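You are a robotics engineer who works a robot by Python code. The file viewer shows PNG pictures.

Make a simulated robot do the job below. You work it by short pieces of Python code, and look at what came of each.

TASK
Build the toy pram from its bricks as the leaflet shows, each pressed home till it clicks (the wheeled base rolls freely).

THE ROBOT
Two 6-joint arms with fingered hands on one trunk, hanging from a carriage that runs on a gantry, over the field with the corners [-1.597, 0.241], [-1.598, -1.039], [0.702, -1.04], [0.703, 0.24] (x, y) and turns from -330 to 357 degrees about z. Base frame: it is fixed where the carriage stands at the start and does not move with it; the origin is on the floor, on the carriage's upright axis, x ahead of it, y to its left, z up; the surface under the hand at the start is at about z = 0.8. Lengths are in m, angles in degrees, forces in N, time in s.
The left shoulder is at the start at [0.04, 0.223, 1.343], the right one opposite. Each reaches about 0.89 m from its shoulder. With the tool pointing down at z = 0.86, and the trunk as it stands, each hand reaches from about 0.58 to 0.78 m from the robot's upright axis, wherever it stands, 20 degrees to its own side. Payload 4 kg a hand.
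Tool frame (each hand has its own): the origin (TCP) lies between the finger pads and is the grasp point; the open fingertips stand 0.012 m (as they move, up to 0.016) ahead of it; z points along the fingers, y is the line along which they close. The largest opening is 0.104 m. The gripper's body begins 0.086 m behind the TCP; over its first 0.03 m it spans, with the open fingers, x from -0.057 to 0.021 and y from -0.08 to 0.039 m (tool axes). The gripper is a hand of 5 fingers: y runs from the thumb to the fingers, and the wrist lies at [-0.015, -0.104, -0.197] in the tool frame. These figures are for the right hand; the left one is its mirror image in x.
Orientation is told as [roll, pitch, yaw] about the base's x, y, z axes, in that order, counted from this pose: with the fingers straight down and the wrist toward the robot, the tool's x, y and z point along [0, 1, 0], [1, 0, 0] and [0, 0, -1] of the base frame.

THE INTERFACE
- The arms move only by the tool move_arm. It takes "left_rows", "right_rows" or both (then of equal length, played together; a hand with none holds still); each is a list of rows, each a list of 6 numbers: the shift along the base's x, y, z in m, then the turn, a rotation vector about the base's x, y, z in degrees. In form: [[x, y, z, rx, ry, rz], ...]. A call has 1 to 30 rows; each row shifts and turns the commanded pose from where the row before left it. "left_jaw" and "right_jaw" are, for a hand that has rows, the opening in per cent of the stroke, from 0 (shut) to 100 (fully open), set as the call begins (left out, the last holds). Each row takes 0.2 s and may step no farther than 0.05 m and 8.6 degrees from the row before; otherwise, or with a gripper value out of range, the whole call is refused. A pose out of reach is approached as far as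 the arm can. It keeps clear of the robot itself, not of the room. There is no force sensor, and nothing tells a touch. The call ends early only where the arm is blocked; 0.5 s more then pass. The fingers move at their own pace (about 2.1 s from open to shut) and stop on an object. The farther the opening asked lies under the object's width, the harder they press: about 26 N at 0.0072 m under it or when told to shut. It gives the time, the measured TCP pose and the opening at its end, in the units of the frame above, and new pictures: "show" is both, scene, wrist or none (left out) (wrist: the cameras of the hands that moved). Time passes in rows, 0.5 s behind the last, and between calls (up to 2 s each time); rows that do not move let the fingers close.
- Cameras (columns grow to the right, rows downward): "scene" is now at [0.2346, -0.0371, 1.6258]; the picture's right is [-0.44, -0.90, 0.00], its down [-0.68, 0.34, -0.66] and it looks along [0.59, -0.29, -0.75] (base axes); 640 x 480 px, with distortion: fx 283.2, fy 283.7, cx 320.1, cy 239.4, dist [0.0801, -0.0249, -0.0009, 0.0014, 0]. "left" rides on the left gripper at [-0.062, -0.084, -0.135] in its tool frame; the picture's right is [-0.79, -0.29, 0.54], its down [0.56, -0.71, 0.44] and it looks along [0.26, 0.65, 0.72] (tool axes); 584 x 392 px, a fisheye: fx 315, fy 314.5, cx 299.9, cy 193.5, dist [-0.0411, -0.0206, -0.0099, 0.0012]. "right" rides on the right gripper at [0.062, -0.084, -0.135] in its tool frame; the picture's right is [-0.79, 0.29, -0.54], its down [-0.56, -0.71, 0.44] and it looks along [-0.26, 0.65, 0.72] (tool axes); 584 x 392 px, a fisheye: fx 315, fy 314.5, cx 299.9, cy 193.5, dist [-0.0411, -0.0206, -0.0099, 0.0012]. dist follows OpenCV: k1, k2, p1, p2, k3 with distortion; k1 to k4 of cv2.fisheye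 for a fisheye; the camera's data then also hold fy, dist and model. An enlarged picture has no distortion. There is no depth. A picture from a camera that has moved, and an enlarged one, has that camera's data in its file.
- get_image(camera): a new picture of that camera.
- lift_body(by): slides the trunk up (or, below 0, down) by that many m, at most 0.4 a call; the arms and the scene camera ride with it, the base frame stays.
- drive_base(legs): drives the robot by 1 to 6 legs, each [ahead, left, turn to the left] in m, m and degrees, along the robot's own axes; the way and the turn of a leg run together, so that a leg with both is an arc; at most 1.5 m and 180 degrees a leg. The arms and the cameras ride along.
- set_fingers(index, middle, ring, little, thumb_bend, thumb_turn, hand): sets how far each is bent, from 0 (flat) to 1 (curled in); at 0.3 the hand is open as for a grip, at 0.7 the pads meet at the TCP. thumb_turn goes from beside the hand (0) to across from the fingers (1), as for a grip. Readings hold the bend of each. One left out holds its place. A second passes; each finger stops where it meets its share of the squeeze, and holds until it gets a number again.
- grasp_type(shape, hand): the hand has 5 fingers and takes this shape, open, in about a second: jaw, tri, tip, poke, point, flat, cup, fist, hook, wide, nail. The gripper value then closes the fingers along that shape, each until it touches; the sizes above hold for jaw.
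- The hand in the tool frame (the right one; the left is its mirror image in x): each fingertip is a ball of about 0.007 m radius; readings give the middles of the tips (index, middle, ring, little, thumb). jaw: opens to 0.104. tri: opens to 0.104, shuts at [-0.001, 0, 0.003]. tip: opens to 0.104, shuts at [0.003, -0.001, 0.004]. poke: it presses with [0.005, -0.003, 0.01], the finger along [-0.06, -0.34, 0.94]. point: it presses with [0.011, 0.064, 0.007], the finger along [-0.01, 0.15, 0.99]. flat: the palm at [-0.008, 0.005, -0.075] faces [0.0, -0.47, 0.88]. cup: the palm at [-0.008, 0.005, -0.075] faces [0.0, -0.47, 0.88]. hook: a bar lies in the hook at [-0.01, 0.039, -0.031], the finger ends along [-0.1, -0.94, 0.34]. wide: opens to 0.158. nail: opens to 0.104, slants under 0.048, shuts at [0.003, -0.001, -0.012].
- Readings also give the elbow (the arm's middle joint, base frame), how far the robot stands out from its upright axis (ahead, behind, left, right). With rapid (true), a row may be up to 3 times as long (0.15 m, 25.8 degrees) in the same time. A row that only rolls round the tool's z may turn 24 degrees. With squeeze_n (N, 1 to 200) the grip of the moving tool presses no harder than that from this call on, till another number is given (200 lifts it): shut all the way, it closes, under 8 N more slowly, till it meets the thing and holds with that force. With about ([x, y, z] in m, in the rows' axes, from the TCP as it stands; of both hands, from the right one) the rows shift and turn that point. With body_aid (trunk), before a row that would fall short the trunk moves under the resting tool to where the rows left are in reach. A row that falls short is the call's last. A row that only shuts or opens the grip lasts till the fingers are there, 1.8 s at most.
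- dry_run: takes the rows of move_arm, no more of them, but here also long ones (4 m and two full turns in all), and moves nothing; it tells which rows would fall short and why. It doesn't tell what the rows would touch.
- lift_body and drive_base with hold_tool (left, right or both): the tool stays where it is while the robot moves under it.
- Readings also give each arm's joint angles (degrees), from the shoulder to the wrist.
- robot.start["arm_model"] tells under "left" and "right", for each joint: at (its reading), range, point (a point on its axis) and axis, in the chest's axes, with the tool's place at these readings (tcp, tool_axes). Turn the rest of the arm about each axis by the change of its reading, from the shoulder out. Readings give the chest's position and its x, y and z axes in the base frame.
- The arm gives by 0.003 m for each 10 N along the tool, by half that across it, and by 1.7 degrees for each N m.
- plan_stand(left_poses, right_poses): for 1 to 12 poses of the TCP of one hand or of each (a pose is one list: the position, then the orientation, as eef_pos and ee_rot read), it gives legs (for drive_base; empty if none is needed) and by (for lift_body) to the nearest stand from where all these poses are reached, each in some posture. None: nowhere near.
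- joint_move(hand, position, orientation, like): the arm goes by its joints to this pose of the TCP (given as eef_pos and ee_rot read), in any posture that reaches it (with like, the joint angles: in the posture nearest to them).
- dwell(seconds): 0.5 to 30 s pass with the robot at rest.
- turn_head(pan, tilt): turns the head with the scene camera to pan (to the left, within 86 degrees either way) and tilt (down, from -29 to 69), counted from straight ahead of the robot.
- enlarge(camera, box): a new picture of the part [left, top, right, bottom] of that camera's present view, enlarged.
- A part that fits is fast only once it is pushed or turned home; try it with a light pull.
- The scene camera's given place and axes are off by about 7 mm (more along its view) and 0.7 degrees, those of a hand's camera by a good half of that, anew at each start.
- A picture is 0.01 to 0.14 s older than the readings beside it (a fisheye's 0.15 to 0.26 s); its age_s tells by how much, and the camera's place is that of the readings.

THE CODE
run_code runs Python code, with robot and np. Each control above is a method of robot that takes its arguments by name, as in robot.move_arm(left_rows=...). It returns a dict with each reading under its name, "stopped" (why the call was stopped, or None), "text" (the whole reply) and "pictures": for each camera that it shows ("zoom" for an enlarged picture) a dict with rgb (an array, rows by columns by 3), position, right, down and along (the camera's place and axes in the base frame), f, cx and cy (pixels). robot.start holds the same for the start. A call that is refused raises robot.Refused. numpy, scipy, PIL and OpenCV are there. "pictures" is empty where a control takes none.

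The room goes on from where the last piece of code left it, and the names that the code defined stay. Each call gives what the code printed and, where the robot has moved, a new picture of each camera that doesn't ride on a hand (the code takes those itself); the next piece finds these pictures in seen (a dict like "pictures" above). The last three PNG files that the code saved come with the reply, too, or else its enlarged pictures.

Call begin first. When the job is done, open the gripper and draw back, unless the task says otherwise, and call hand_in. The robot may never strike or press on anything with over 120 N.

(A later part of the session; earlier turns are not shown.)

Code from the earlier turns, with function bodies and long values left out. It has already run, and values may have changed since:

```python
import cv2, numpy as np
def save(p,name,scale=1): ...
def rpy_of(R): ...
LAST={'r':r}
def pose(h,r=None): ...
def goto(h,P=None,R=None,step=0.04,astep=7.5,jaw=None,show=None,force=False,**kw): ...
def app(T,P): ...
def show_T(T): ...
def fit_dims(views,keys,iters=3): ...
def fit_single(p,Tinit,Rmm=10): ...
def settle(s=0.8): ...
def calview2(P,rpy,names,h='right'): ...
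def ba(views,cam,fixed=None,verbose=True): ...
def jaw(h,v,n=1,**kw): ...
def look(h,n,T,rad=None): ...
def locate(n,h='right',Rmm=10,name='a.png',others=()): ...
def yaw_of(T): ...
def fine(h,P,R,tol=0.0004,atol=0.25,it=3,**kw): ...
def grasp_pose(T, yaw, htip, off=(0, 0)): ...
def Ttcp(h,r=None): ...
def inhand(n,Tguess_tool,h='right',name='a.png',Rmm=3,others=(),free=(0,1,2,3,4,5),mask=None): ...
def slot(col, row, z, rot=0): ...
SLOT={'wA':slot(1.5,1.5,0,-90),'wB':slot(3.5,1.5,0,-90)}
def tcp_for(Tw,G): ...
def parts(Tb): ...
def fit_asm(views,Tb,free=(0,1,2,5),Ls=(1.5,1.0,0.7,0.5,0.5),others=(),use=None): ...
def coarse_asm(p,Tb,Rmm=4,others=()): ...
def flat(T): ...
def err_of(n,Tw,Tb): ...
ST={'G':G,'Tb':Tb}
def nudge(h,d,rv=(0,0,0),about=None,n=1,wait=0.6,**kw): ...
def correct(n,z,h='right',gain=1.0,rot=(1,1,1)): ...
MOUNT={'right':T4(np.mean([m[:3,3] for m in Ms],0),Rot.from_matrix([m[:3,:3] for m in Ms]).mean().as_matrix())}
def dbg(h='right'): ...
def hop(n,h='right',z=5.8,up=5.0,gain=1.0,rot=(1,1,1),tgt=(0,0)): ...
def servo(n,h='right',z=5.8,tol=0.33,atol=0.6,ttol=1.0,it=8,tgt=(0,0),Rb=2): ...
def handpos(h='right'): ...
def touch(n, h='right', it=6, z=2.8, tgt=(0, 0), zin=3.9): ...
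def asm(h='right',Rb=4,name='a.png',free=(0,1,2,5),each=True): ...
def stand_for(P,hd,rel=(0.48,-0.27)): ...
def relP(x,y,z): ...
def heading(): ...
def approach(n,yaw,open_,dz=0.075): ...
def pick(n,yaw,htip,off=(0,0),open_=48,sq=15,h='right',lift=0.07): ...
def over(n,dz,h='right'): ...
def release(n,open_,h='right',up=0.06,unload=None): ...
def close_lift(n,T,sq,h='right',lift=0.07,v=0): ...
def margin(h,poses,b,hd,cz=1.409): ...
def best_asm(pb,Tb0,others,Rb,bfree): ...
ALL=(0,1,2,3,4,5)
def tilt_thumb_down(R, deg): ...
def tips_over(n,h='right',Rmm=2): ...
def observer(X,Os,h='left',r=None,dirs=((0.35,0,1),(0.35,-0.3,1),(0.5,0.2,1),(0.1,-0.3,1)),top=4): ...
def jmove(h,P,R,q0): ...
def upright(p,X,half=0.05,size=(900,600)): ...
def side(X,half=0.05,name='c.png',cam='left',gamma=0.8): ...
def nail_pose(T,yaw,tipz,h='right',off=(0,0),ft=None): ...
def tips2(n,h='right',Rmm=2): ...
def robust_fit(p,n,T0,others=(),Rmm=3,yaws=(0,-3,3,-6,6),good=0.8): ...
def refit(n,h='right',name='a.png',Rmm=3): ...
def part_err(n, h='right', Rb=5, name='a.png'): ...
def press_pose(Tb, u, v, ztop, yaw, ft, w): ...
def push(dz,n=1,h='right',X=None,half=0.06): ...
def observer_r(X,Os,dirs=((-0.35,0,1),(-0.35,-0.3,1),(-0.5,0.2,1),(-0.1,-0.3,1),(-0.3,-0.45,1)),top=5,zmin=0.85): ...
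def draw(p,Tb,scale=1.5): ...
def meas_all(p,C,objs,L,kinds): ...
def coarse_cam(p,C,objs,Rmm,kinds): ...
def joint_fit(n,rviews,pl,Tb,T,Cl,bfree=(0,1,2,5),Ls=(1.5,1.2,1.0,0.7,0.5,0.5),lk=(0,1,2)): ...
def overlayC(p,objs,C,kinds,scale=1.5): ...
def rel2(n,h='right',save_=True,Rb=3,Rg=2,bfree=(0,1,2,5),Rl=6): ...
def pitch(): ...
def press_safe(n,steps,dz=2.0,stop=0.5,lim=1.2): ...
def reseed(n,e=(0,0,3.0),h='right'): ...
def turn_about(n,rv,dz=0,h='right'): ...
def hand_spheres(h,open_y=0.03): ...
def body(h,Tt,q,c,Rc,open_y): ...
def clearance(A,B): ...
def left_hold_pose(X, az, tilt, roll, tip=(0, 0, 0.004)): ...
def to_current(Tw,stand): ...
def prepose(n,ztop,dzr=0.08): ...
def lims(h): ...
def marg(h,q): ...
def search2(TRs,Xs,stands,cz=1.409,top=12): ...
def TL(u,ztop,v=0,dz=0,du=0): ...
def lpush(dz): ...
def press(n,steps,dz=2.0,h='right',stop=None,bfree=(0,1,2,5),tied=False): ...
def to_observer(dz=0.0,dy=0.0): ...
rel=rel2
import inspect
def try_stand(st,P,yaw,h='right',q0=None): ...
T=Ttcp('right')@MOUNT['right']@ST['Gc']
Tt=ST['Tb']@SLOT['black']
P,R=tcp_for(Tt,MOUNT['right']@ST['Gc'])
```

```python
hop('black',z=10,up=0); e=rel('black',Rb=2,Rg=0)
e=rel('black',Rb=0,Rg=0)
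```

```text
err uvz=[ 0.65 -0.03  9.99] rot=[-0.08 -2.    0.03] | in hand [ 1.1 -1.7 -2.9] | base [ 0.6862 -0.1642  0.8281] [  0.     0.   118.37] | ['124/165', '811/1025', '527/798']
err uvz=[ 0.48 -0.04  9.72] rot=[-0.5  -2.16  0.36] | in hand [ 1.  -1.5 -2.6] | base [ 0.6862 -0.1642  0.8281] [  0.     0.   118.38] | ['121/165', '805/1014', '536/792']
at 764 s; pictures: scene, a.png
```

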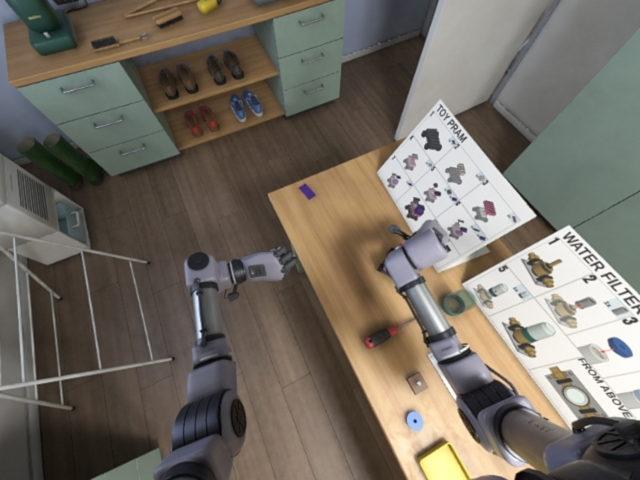

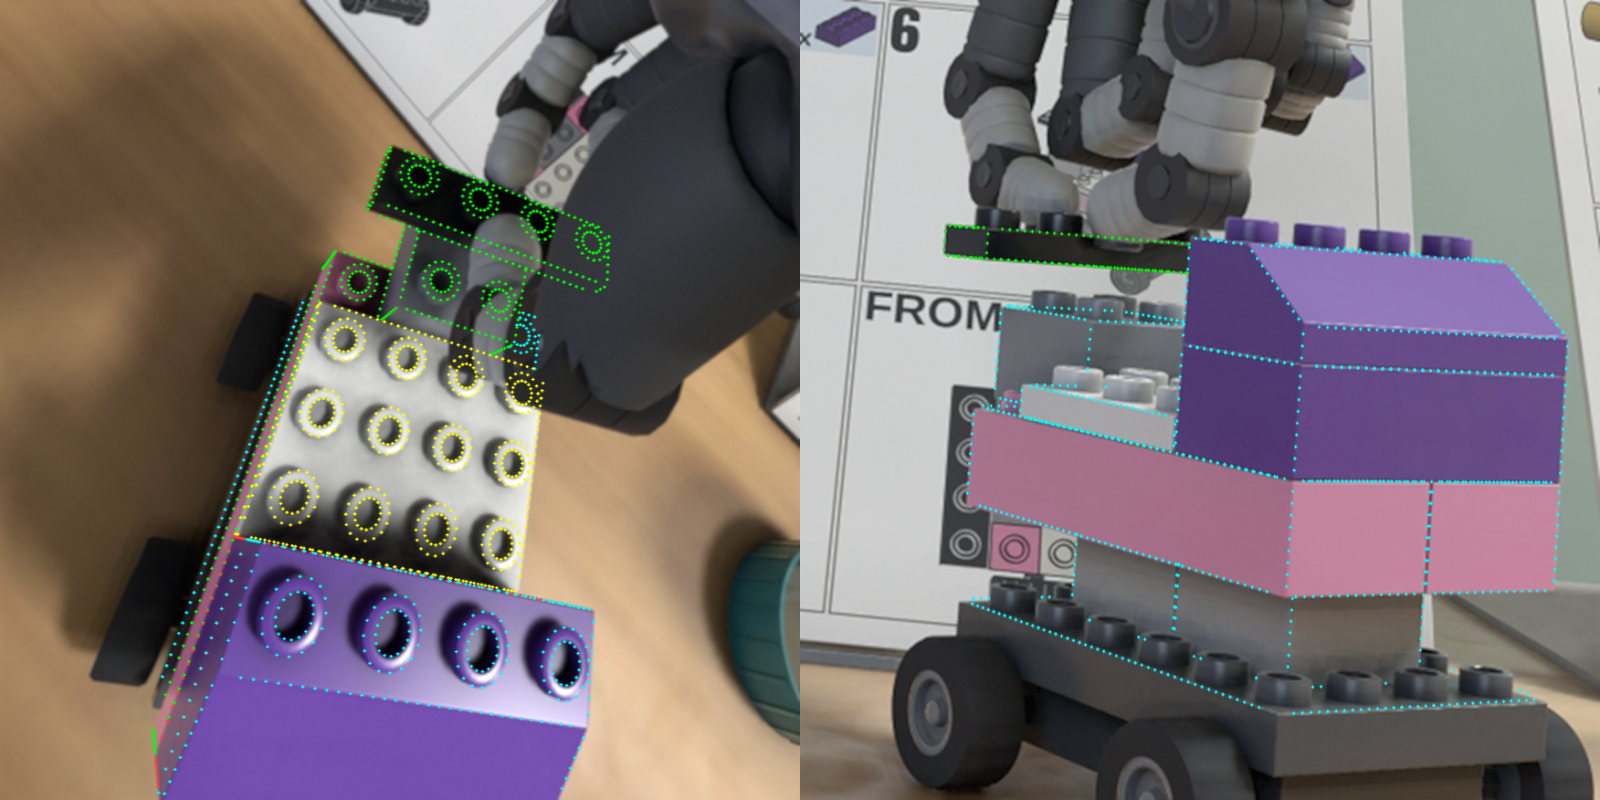

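```python
hop('black',z=5.8,up=3,rot=(0,0.5,0.5)); e=rel('black',Rb=0,Rg=0)
e=rel('black',Rb=0,Rg=0)
X=app(ST['Tb'],[-0.056,-0.012,0.068]); side(X,0.035)
```

```text
err uvz=[-0.99  0.45  5.39] rot=[ 3.12  0.88 -2.23] | in hand [ 0.3 -1.  -2.4] | base [ 0.6851 -0.1638  0.8281] [  0.     0.   118.42] | ['128/166', '760/952', '463/739']
err uvz=[-1.    0.51  5.4 ] rot=[ 3.34  0.56 -2.21] | in hand [ 0.2 -1.  -2.4] | base [ 0.6851 -0.1638  0.8281] [  0.     0.   118.41] | ['131/170', '767/941', '458/746']
at 766 s; pictures: scene, a.png, c.png
```

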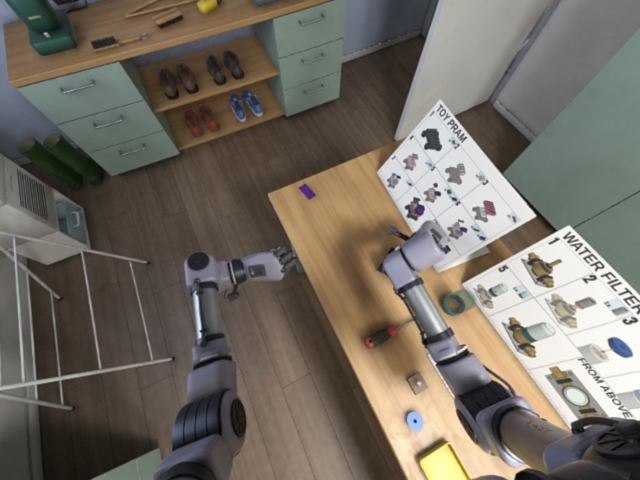

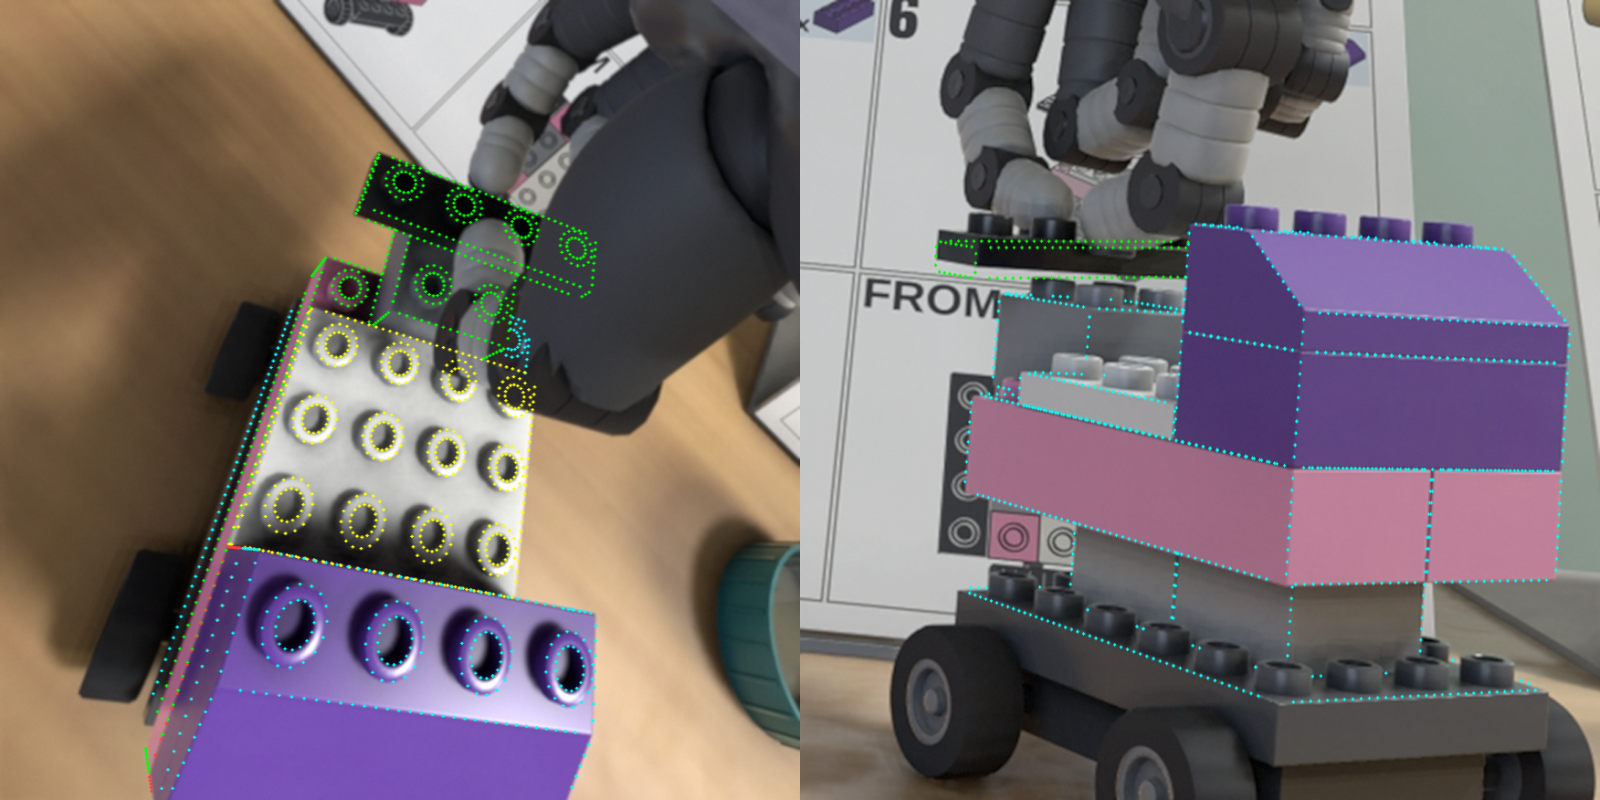

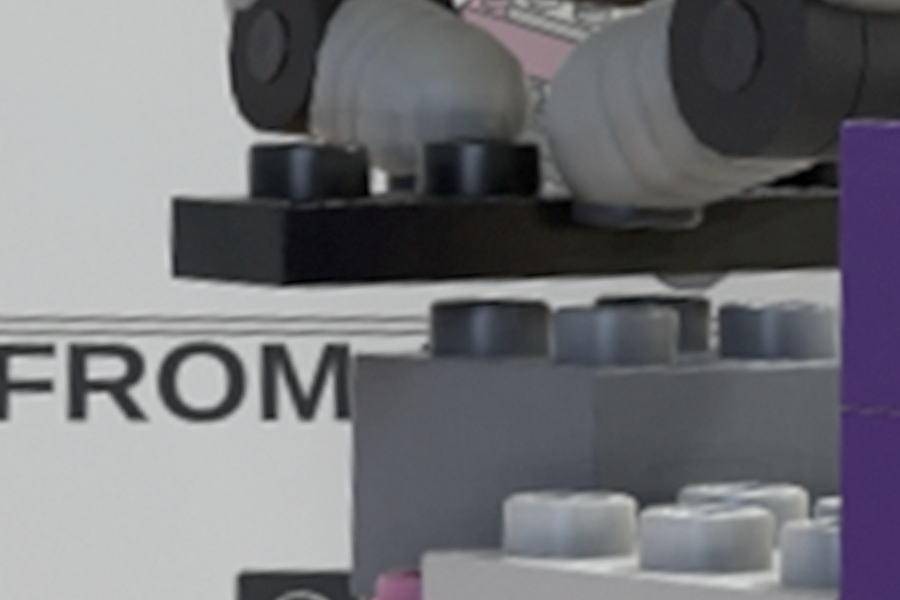

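```python
src=inspect.getsource(rel2).replace("def rel2(","def rel3(").replace("T,_=fitpose([p],n,T,Ls=(1.2,0.8),others=oth); ","T=ST.pop('Tguess',T); ")
exec(src)
Tg=ST['Tb']@SLOT['black']; Tg[2,3]+=0.0063; ST['Tguess']=Tg
e=rel3('black',Rb=0,Rg=0); e=rel3('black',Rb=0,Rg=0); rel=rel3
```

```text
err uvz=[-0.31 -0.34  6.27] rot=[ 0.37 -0.57 -0.7 ] | in hand [ 1.1 -1.8 -3.1] | base [ 0.6852 -0.1638  0.828 ] [  0.     0.   118.41] | ['127/165', '771/953', '550/773']
err uvz=[-0.3  -0.36  6.22] rot=[ 0.37 -0.8  -0.67] | in hand [ 1.1 -1.8 -3.1] | base [ 0.6852 -0.1638  0.8281] [  0.    0.  118.4] | ['123/164', '772/945', '546/765']
at 766 s; pictures: a.png
```

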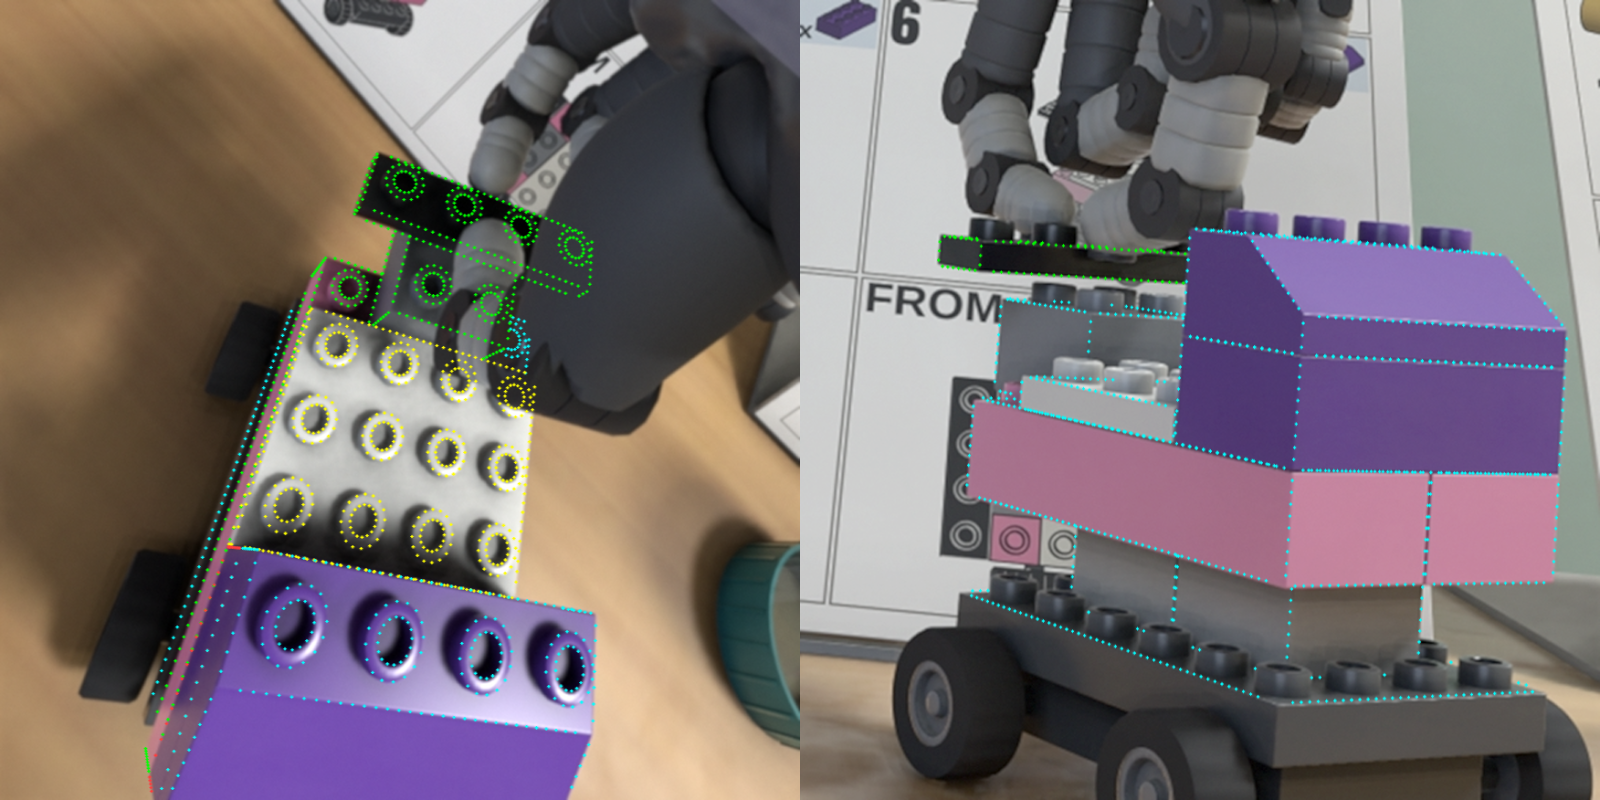

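```python
Rb=ST['Tb'][:3,:3]
nudge('right',Rb@np.array([0.0002,0.0002,-0.0014]),n=2); e=rel('black',Rb=0,Rg=0,bfree=ALL); print(pitch())
X=app(ST['Tb'],[-0.056,-0.012,0.068]); a=side(X,0.035,name=None)[1]
if np.hypot(e[0],e[1])<0.8:
    nudge('right',[0,0,-(e[2]-3.6)/1000],n=2); e=rel('black',Rb=0,Rg=0,bfree=ALL); print(pitch())
b=side(X,0.035,name=None)[1]; save(np.vstack([a[100:500],b[100:500]]),'c.png')
```

```text
err uvz=[0.1  1.55 4.67] rot=[ 0.24 -0.95 -0.78] | in hand [ 1.  -1.8 -3. ] | base [ 0.6862 -0.1647  0.829 ] [  0.33  -0.01 118.44] | ['128/165', '739/976', '512/761']
-0.010831204041581187
at 767 s; pictures: scene, a.png, c.png
```

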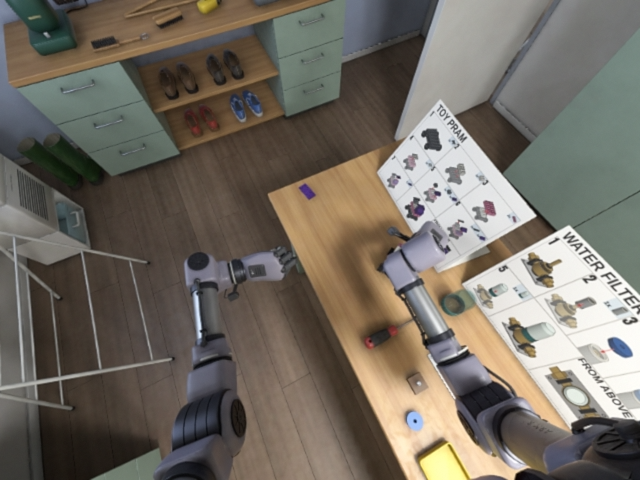

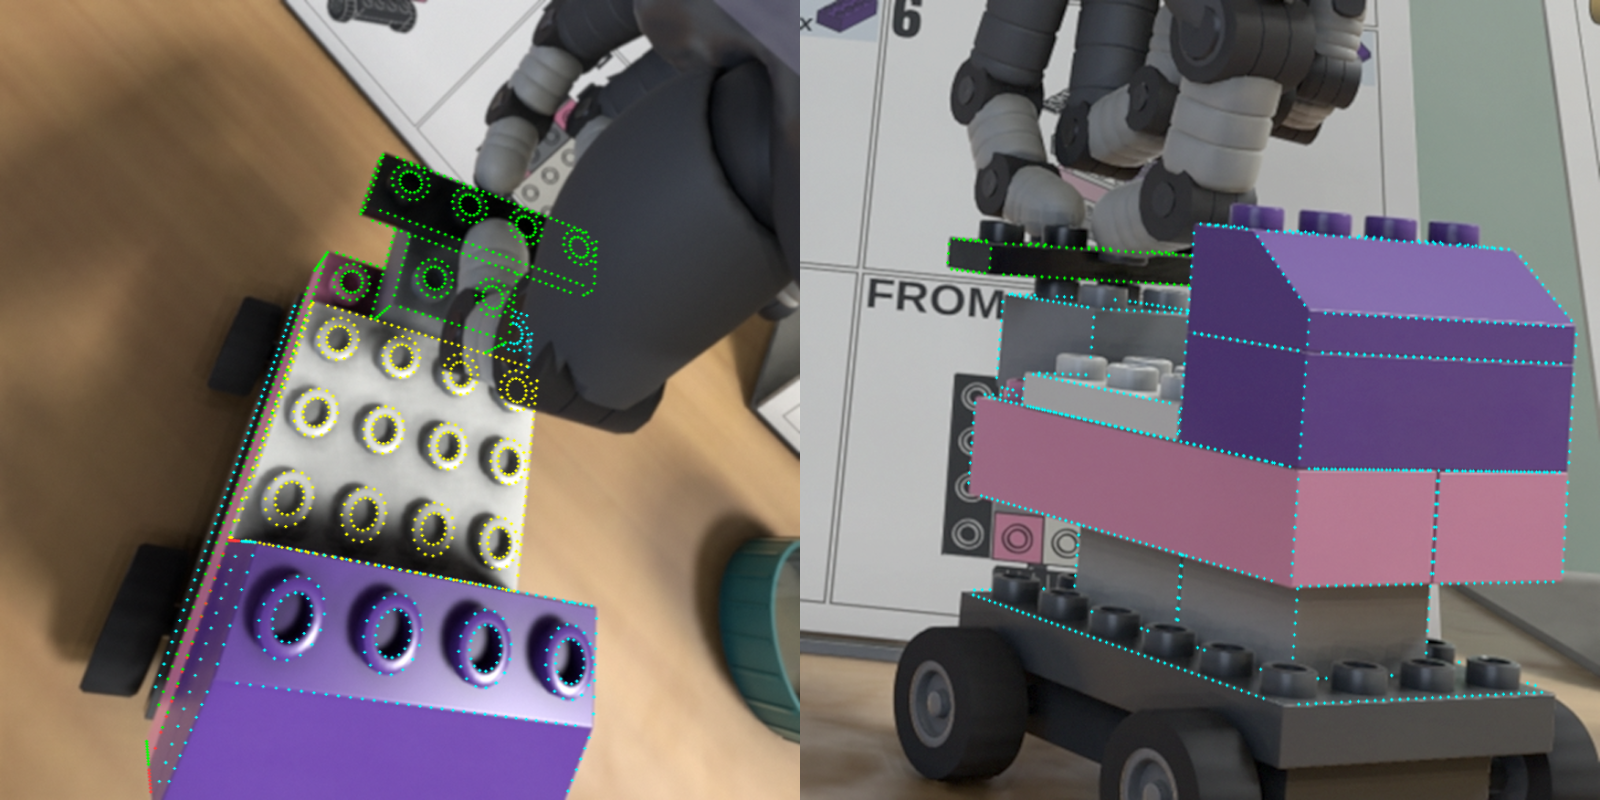

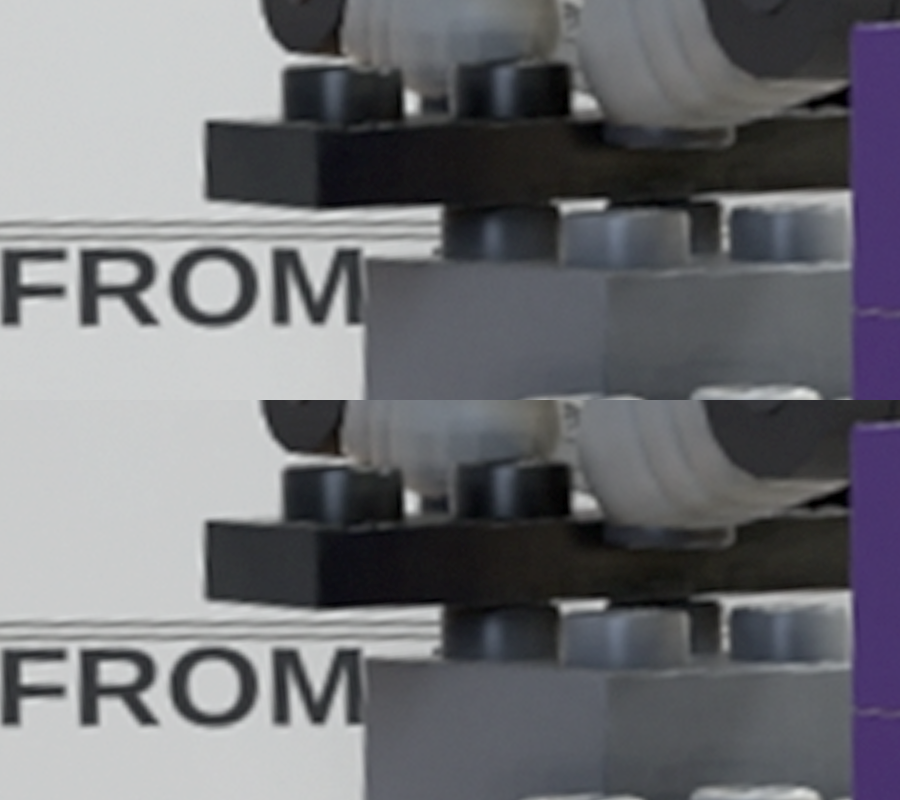

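```python
for i in range(5):
    e=ST['e']; Rb=ST['Tb'][:3,:3]
    if np.hypot(e[0],e[1])<0.5 and e[2]<5.6: break
    nudge('right',Rb@np.array([-e[0]*0.7,-e[1]*0.6,(5.0-e[2])*0.7])/1000,n=1); e=rel('black',Rb=0,Rg=0,bfree=ALL); print(pitch(),LAST['r']['right_eef_pos'])
```

```text
err uvz=[-0.3  -0.04  4.32] rot=[-0.46 -1.2  -0.26] | in hand [ 1.1 -1.6 -2.7] | base [ 0.6854 -0.1655  0.8284] [  0.29   0.04 118.34] | ['122/166', '744/961', '519/780']
0.04367685833789619 [0.7119, -0.2169, 0.8941]
at 768 s; pictures: scene, a.png
```

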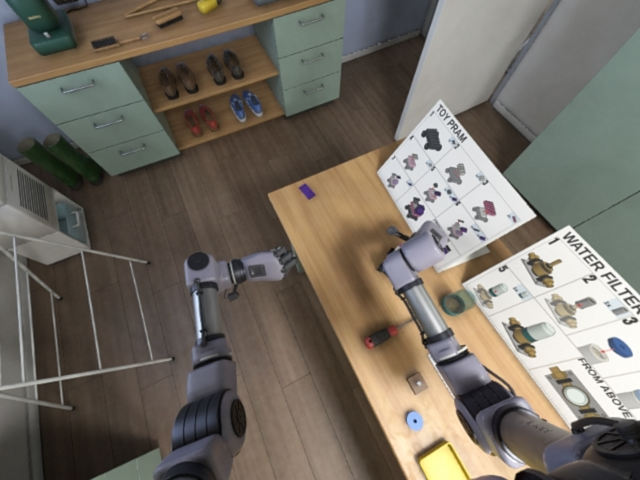

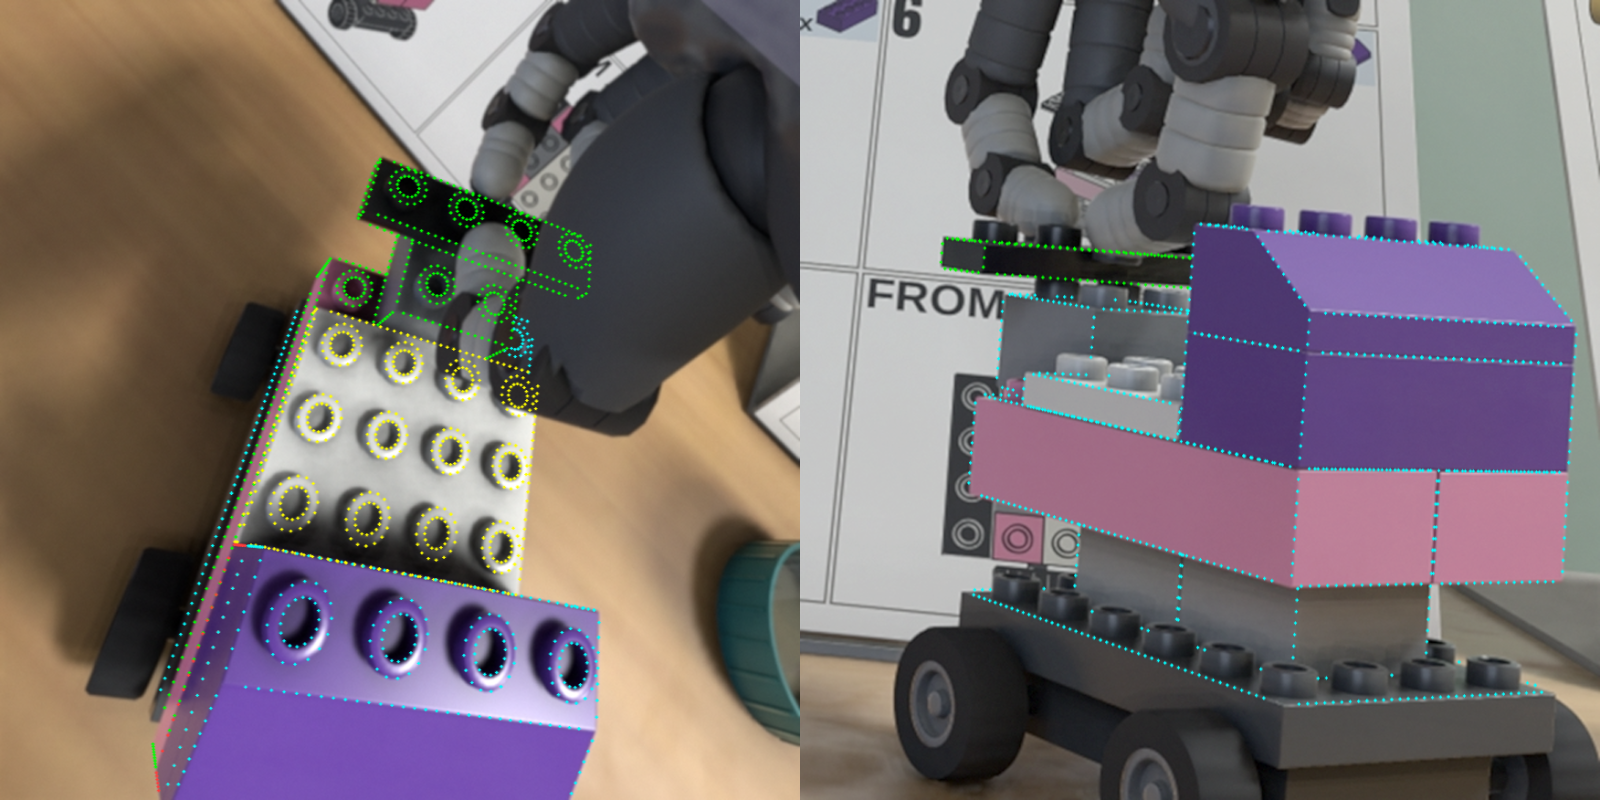

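```python
for i in range(2):
    nudge('right',[0,0,-0.0007],n=1); e=rel('black',Rb=0,Rg=0,bfree=ALL); print(pitch(),LAST['r']['right_eef_pos'],LAST['r']['right_grip_width'])
    if e[2]<3.7 or abs(pitch())>0.4: break
X=app(ST['Tb'],[-0.056,-0.012,0.068]); side(X,0.035)
```

```text
err uvz=[-0.38  0.11  4.25] rot=[-0.55 -1.65 -0.34] | in hand [ 1.  -1.6 -2.6] | base [ 0.6853 -0.1656  0.8284] [  0.38   0.04 118.36] | ['125/167', '754/974', '525/780']
0.038369689484372985 [0.7119, -0.217, 0.8941] 0.0077
err uvz=[ 0.4  -2.1   3.75] rot=[ 0.44 -1.01 -0.26] | in hand [ 0.9 -1.9 -3.3] | base [ 0.6852 -0.1656  0.8291] [  0.24  -0.02 118.91] | ['127/165', '373/536', '520/767']
-0.0168644778451717 [0.713, -0.2171, 0.8939] 0.0077
at 771 s; pictures: scene, a.png, c.png
```

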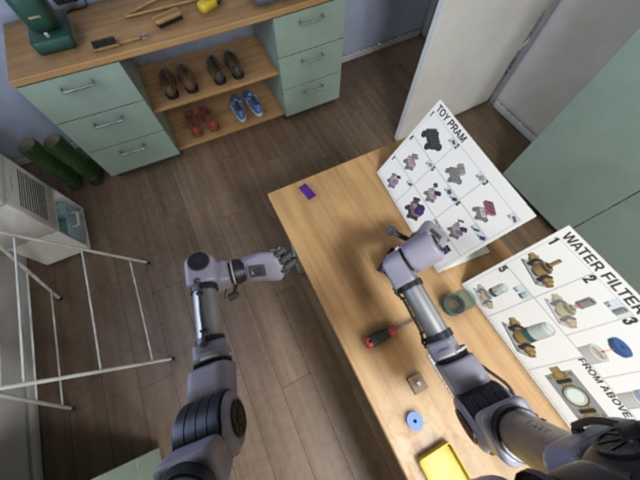

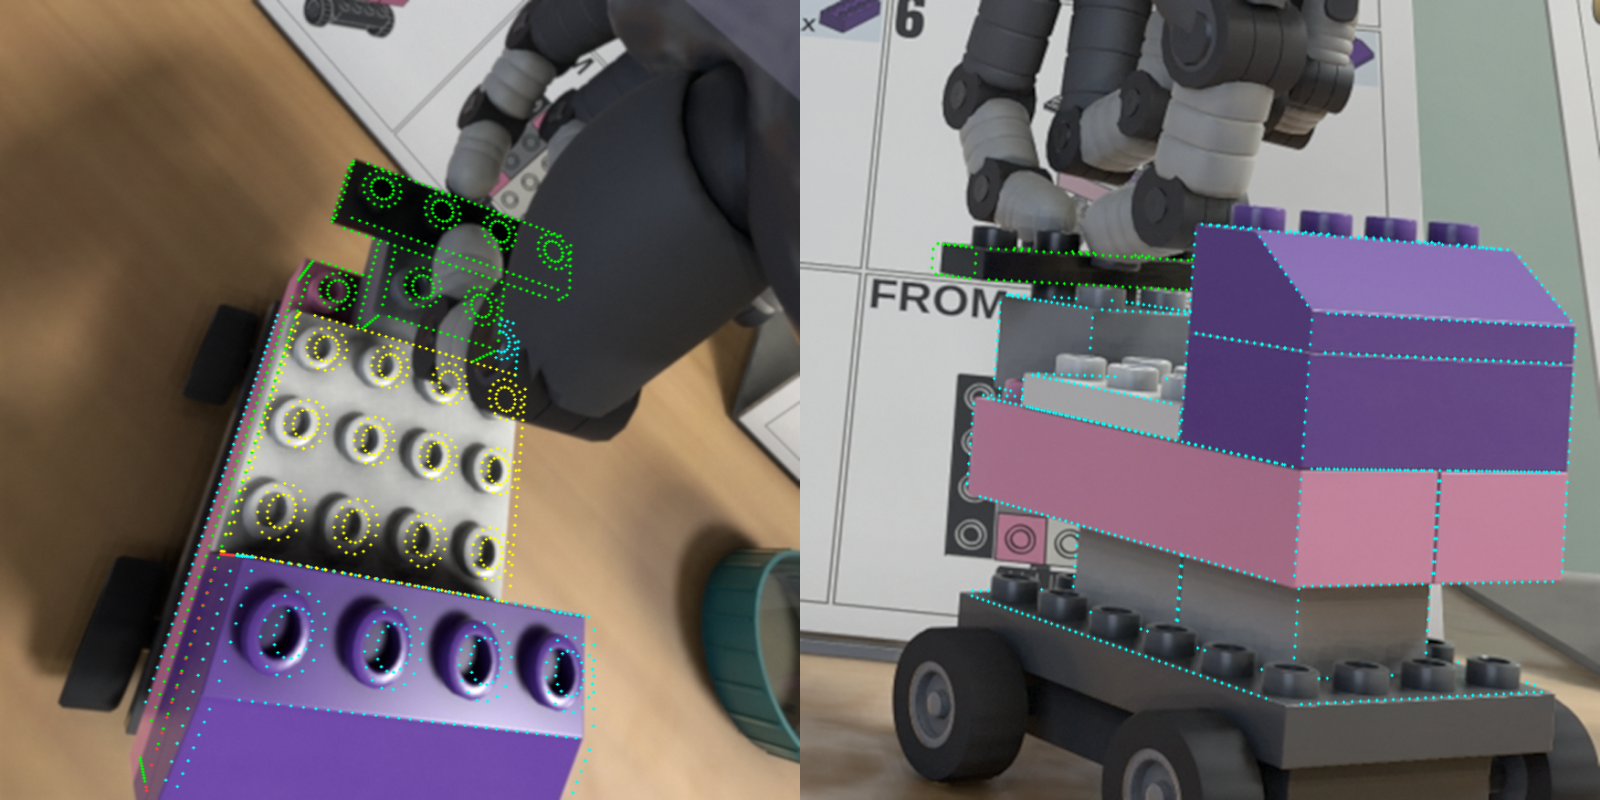

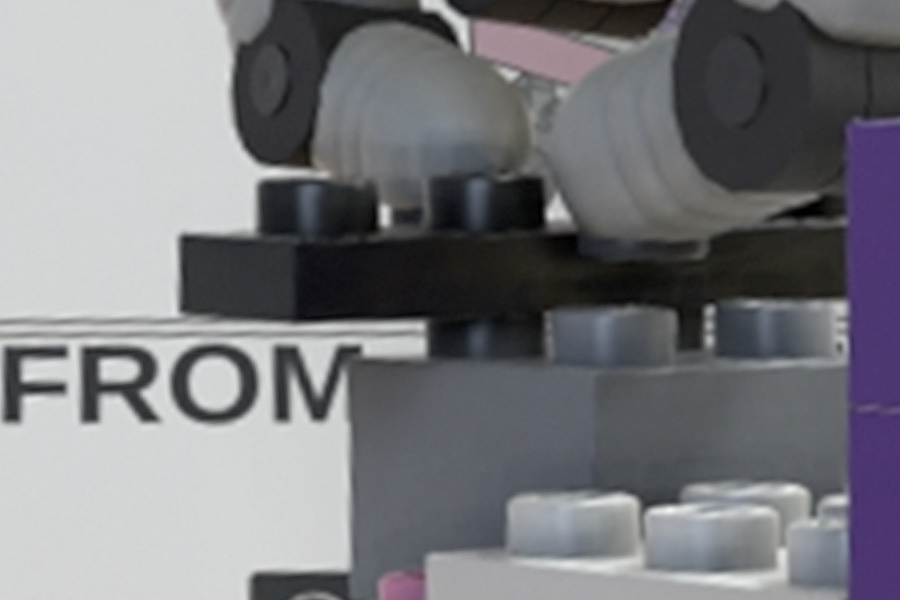

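```python
e=rel('black',Rb=3,Rg=0,bfree=ALL); e=rel('black',Rb=0,Rg=0,bfree=ALL); print(pitch())
```

```text
err uvz=[0.37 0.13 3.8 ] rot=[ 0.62 -0.74 -0.47] | in hand [ 0.9 -1.9 -3.3] | base [ 0.687  -0.1645  0.829 ] [  0.18  -0.04 119.05] | ['129/162', '767/944', '528/775']
err uvz=[0.39 0.08 3.81] rot=[ 0.57 -0.86 -0.43] | in hand [ 0.9 -2.  -3.3] | base [ 0.687  -0.1645  0.829 ] [  0.17  -0.06 119.03] | ['129/163', '757/949', '520/772']
-0.0628796649903224
at 771 s; pictures: a.png
```

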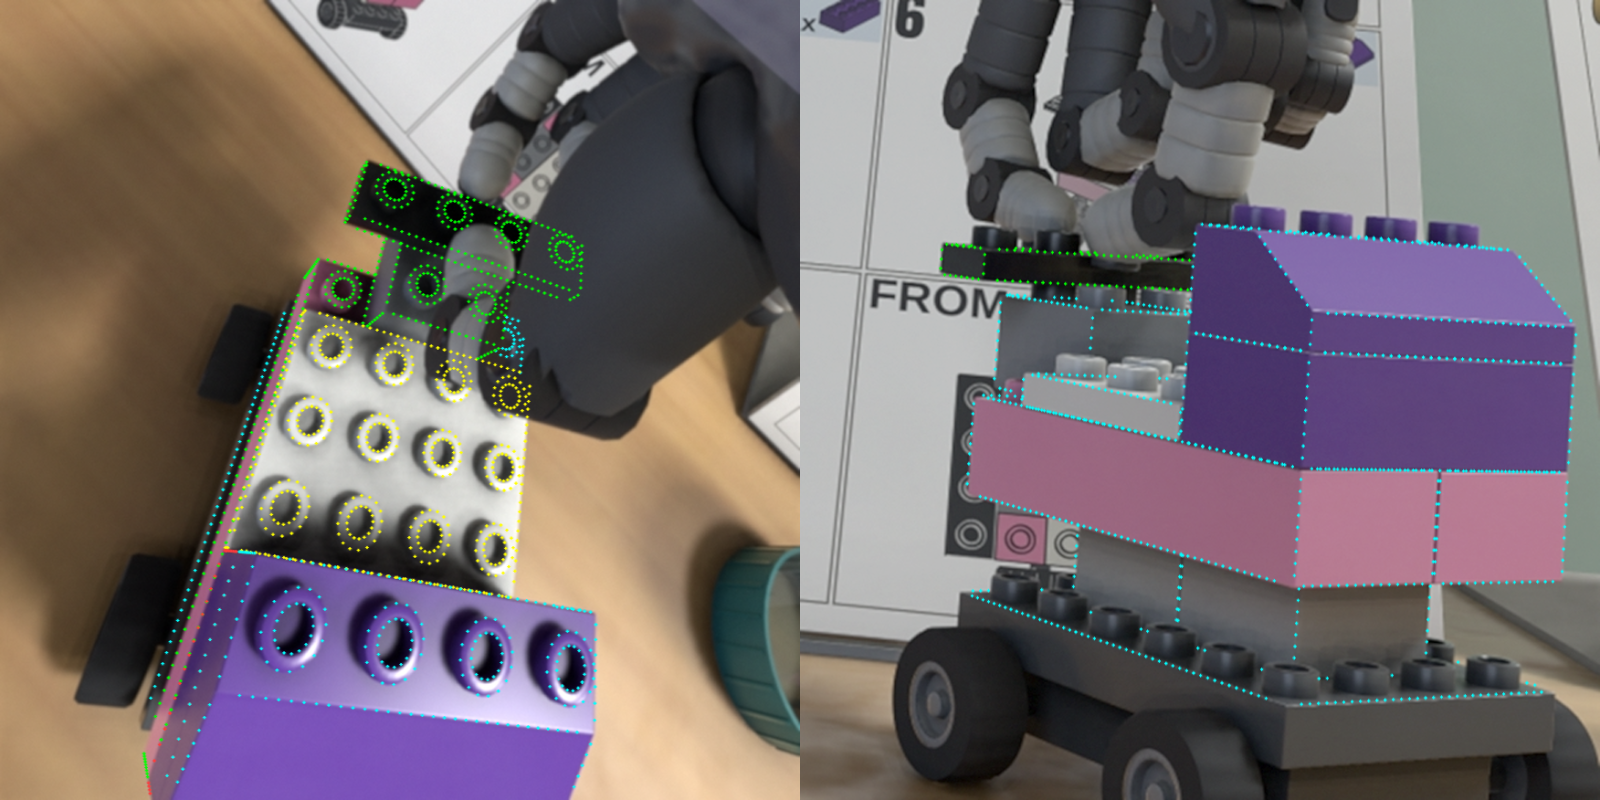

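```python
r=jaw('right',15,1); r=jaw('right',15,3); print(r['right_grip_width'],np.array(r['right_fingertips'])[[0,4]]*1000)
X=app(ST['Tb'],[-0.056,-0.012,0.068]); settle(0.5); a=side(X,0.035,name=None)[1]
goto('right',pose('right')[0]+[0,0,0.015],step=0.004); goto('right',pose('right')[0]+[0,0,0.04],step=0.012); settle()
b=side(X,0.035,name=None)[1]; save(np.vstack([a[100:500],b[100:500]]),'c.png')
ST['ez']=3.4; part_err('black')
```

```text
0.017 [[  6.5  15.2 -12.5]
 [ -0.5 -16.2 -12.8]]
black uvz=[ 1.47 -1.58 -3.12] rot=[-3.55 -1.62  1.6 ] base [ 0.6845 -0.1634  0.8283] 118.96 | 88/107 912/1154
at 777 s; pictures: scene, c.png, a.png
```

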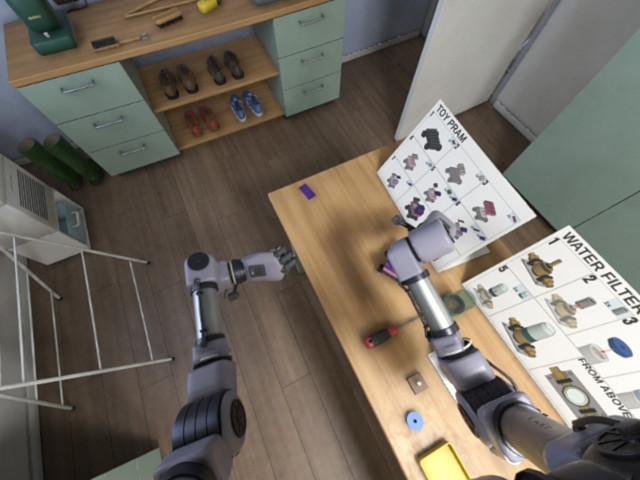

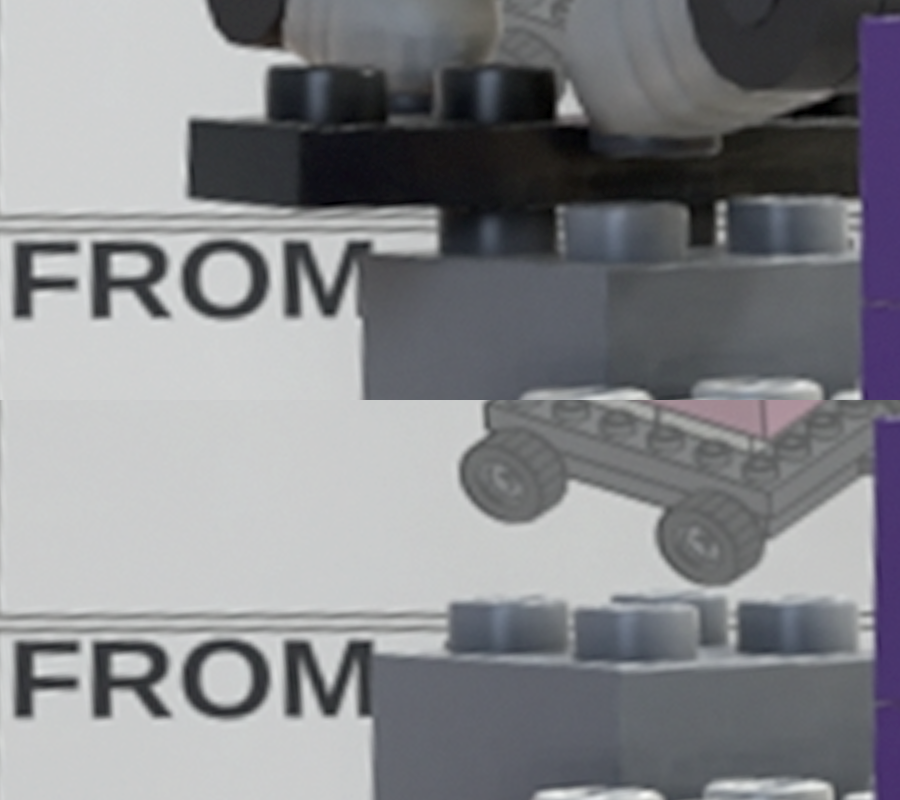

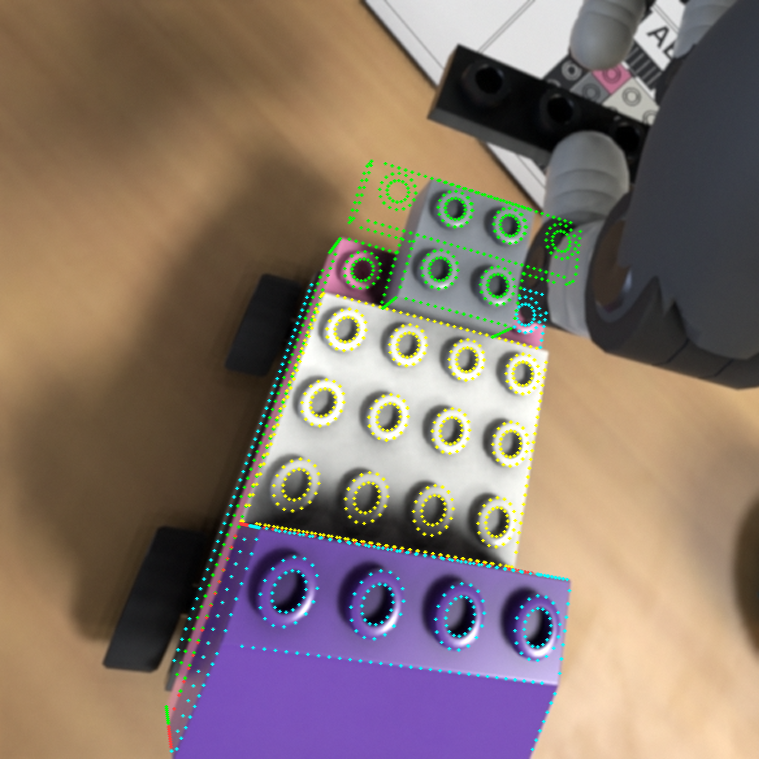

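```python
refit('black',name='a.png')
T=Ttcp('right')@MOUNT['right']@ST['Gc']; side(T[:3,3],0.045)
print(LAST['r']['right_grip_width'],np.array(LAST['r']['right_fingertips'])[[0,4]]*1000)
```

```text
world p=[ 0.7115 -0.2136  0.9515] rpy=[ 1.33  0.26 26.04] in hand [ 0.5 -2.3 -3.6] [ 3.8  7.1 96.8] {'n': 165, 'nvis': 251, 'inl': 129, 'med': 0.07773705087036895} 0.0172
0.0172 [[  6.5  15.2 -12.5]
 [  0.  -15.7 -14.2]]
at 777 s; pictures: a.png, c.png
```

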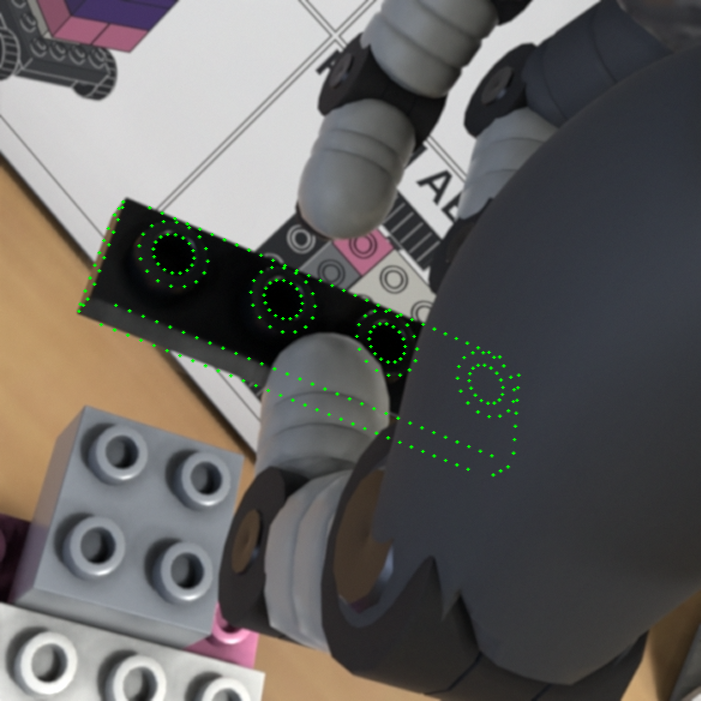

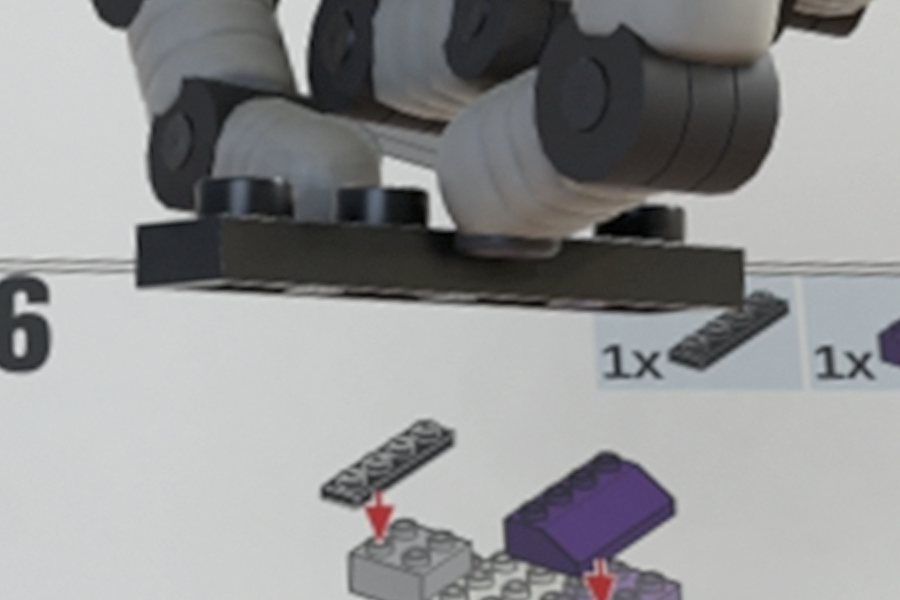

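```python
r=jaw('right',0,1,squeeze_n=4); r=settle(1.0); print(r['right_grip_width'],np.array(r['right_fingertips'])[[0,4]]*1000)
Gc_old=ST['Gc'].copy(); refit('black',name='a.png')
import time,itertools
Tb=flat(ST['Tb']); G=MOUNT['right']@ST['Gc']
Pr,Rr=pose('right'); 
RP=[(Pr+[0,0,-0.07],Rr),(Pr+[0,0,0.0],Rr)]
print(Pr,rpy_of(Rr),lims('left'),lims('right'))
t=time.time(); okR=[]
for hd in (-32,-28,-24,-20,-16,-12):
    for x in (0.14,0.18,0.22,0.26,0.30,0.34):
        row=[]
        for y in (0.12,0.16,0.20,0.235):
            m,Q=margin('right',RP,(x,y),hd); row.append(round(float(m),1))
            if m>0.5: okR.append((x,y,hd,m))
        print(hd,x,row)
print(time.time()-t)
```

```text
0.0 [[  5.8   2.3 -11.6]
 [  0.7  -7.5 -12.8]]
world p=[ 0.7091 -0.2183  0.9375] rpy=[ 6.77  3.87 22.2 ] in hand [-4.9  1.  10. ] [ 8.8 10.8 93.1] {'n': 65, 'nvis': 245, 'inl': 44, 'med': 0.12114961927311486} 0.0
[ 0.7132 -0.2183  0.9486] [  7.   -1.6 -70.7] (array([ -66. ,  -11.6,    2. , -164. , -115. , -172. ]), array([170., 147., 144., 164., 115., 172.])) (array([ -66. ,  -11.6,    2. , -164. , -115. , -172. ]), array([170., 147., 144., 164., 115., 172.]))
-32 0.14 [-1.0, -1.0, -1.0, -1.0]
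-32 0.18 [-1.0, -1.0, -1.0, -1.0]
-32 0.22 [-1.0, -1.0, -1.0, -1.0]
-32 0.26 [-1.0, -1.0, -1.0, -1.0]
-32 0.3 [-1.0, -1.0, -1.0, -1.0]
-32 0.34 [-1.0, -1.0, -1.0, -1.0]
-28 0.14 [-1.0, -1.0, -1.0, -1.0]
-28 0.18 [-1.0, -1.0, -1.0, -1.0]
-28 0.22 [-1.0, -1.0, -1.0, -1.0]
-28 0.26 [-1.0, -1.0, -1.0, -1.0]
-28 0.3 [-1.0, -1.0, -1.0, -1.0]
-28 0.34 [-1.0, -1.0, -1.0, -1.0]
-24 0.14 [-1.0, -1.0, -1.0, -1.0]
-24 0.18 [-1.0, -1.0, -1.0, -1.0]
-24 0.22 [-1.0, -1.0, -1.0, -1.0]
-24 0.26 [-1.0, -1.0, -1.0, -1.0]
-24 0.3 [-1.0, -1.0, -1.0, -1.0]
-24 0.34 [-1.0, -1.0, -1.0, 0.0]
-20 0.14 [-1.0, -1.0, -1.0, -20.4]
-20 0.18 [-1.0, -1.0, -1.0, 1.5]
-20 0.22 [-1.0, -1.0, -1.0, 1.9]
-20 0.26 [-1.0, -1.0, -1.0, 2.4]
-20 0.3 [-1.0, -1.0, -1.0, 3.3]
-20 0.34 [-1.0, -1.0, -1.0, 4.5]
-16 0.14 [-1.0, -1.0, -1.5, -5.8]
-16 0.18 [-1.0, -1.0, 1.4, 5.4]
-16 0.22 [-1.0, -1.0, 1.5, 5.9]
-16 0.26 [-1.0, -1.0, 1.7, 6.7]
-16 0.3 [-1.0, -1.0, 2.2, 7.8]
-16 0.34 [-1.0, -1.0, 3.0, 9.3]
-12 0.14 [-1.0, 0.9, 5.2, 3.6]
-12 0.18 [-1.0, 0.5, 5.4, 9.5]
-12 0.22 [-1.0, 0.2, 5.7, 10.3]
-12 0.26 [-1.0, 0.0, 6.1, 11.3]
-12 0.3 [-1.0, -1.0, 6.8, 12.7]
-12 0.34 [-1.0, 0.0, 7.8, 14.1]
8.528647899627686
at 779 s; pictures: scene, a.png
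```

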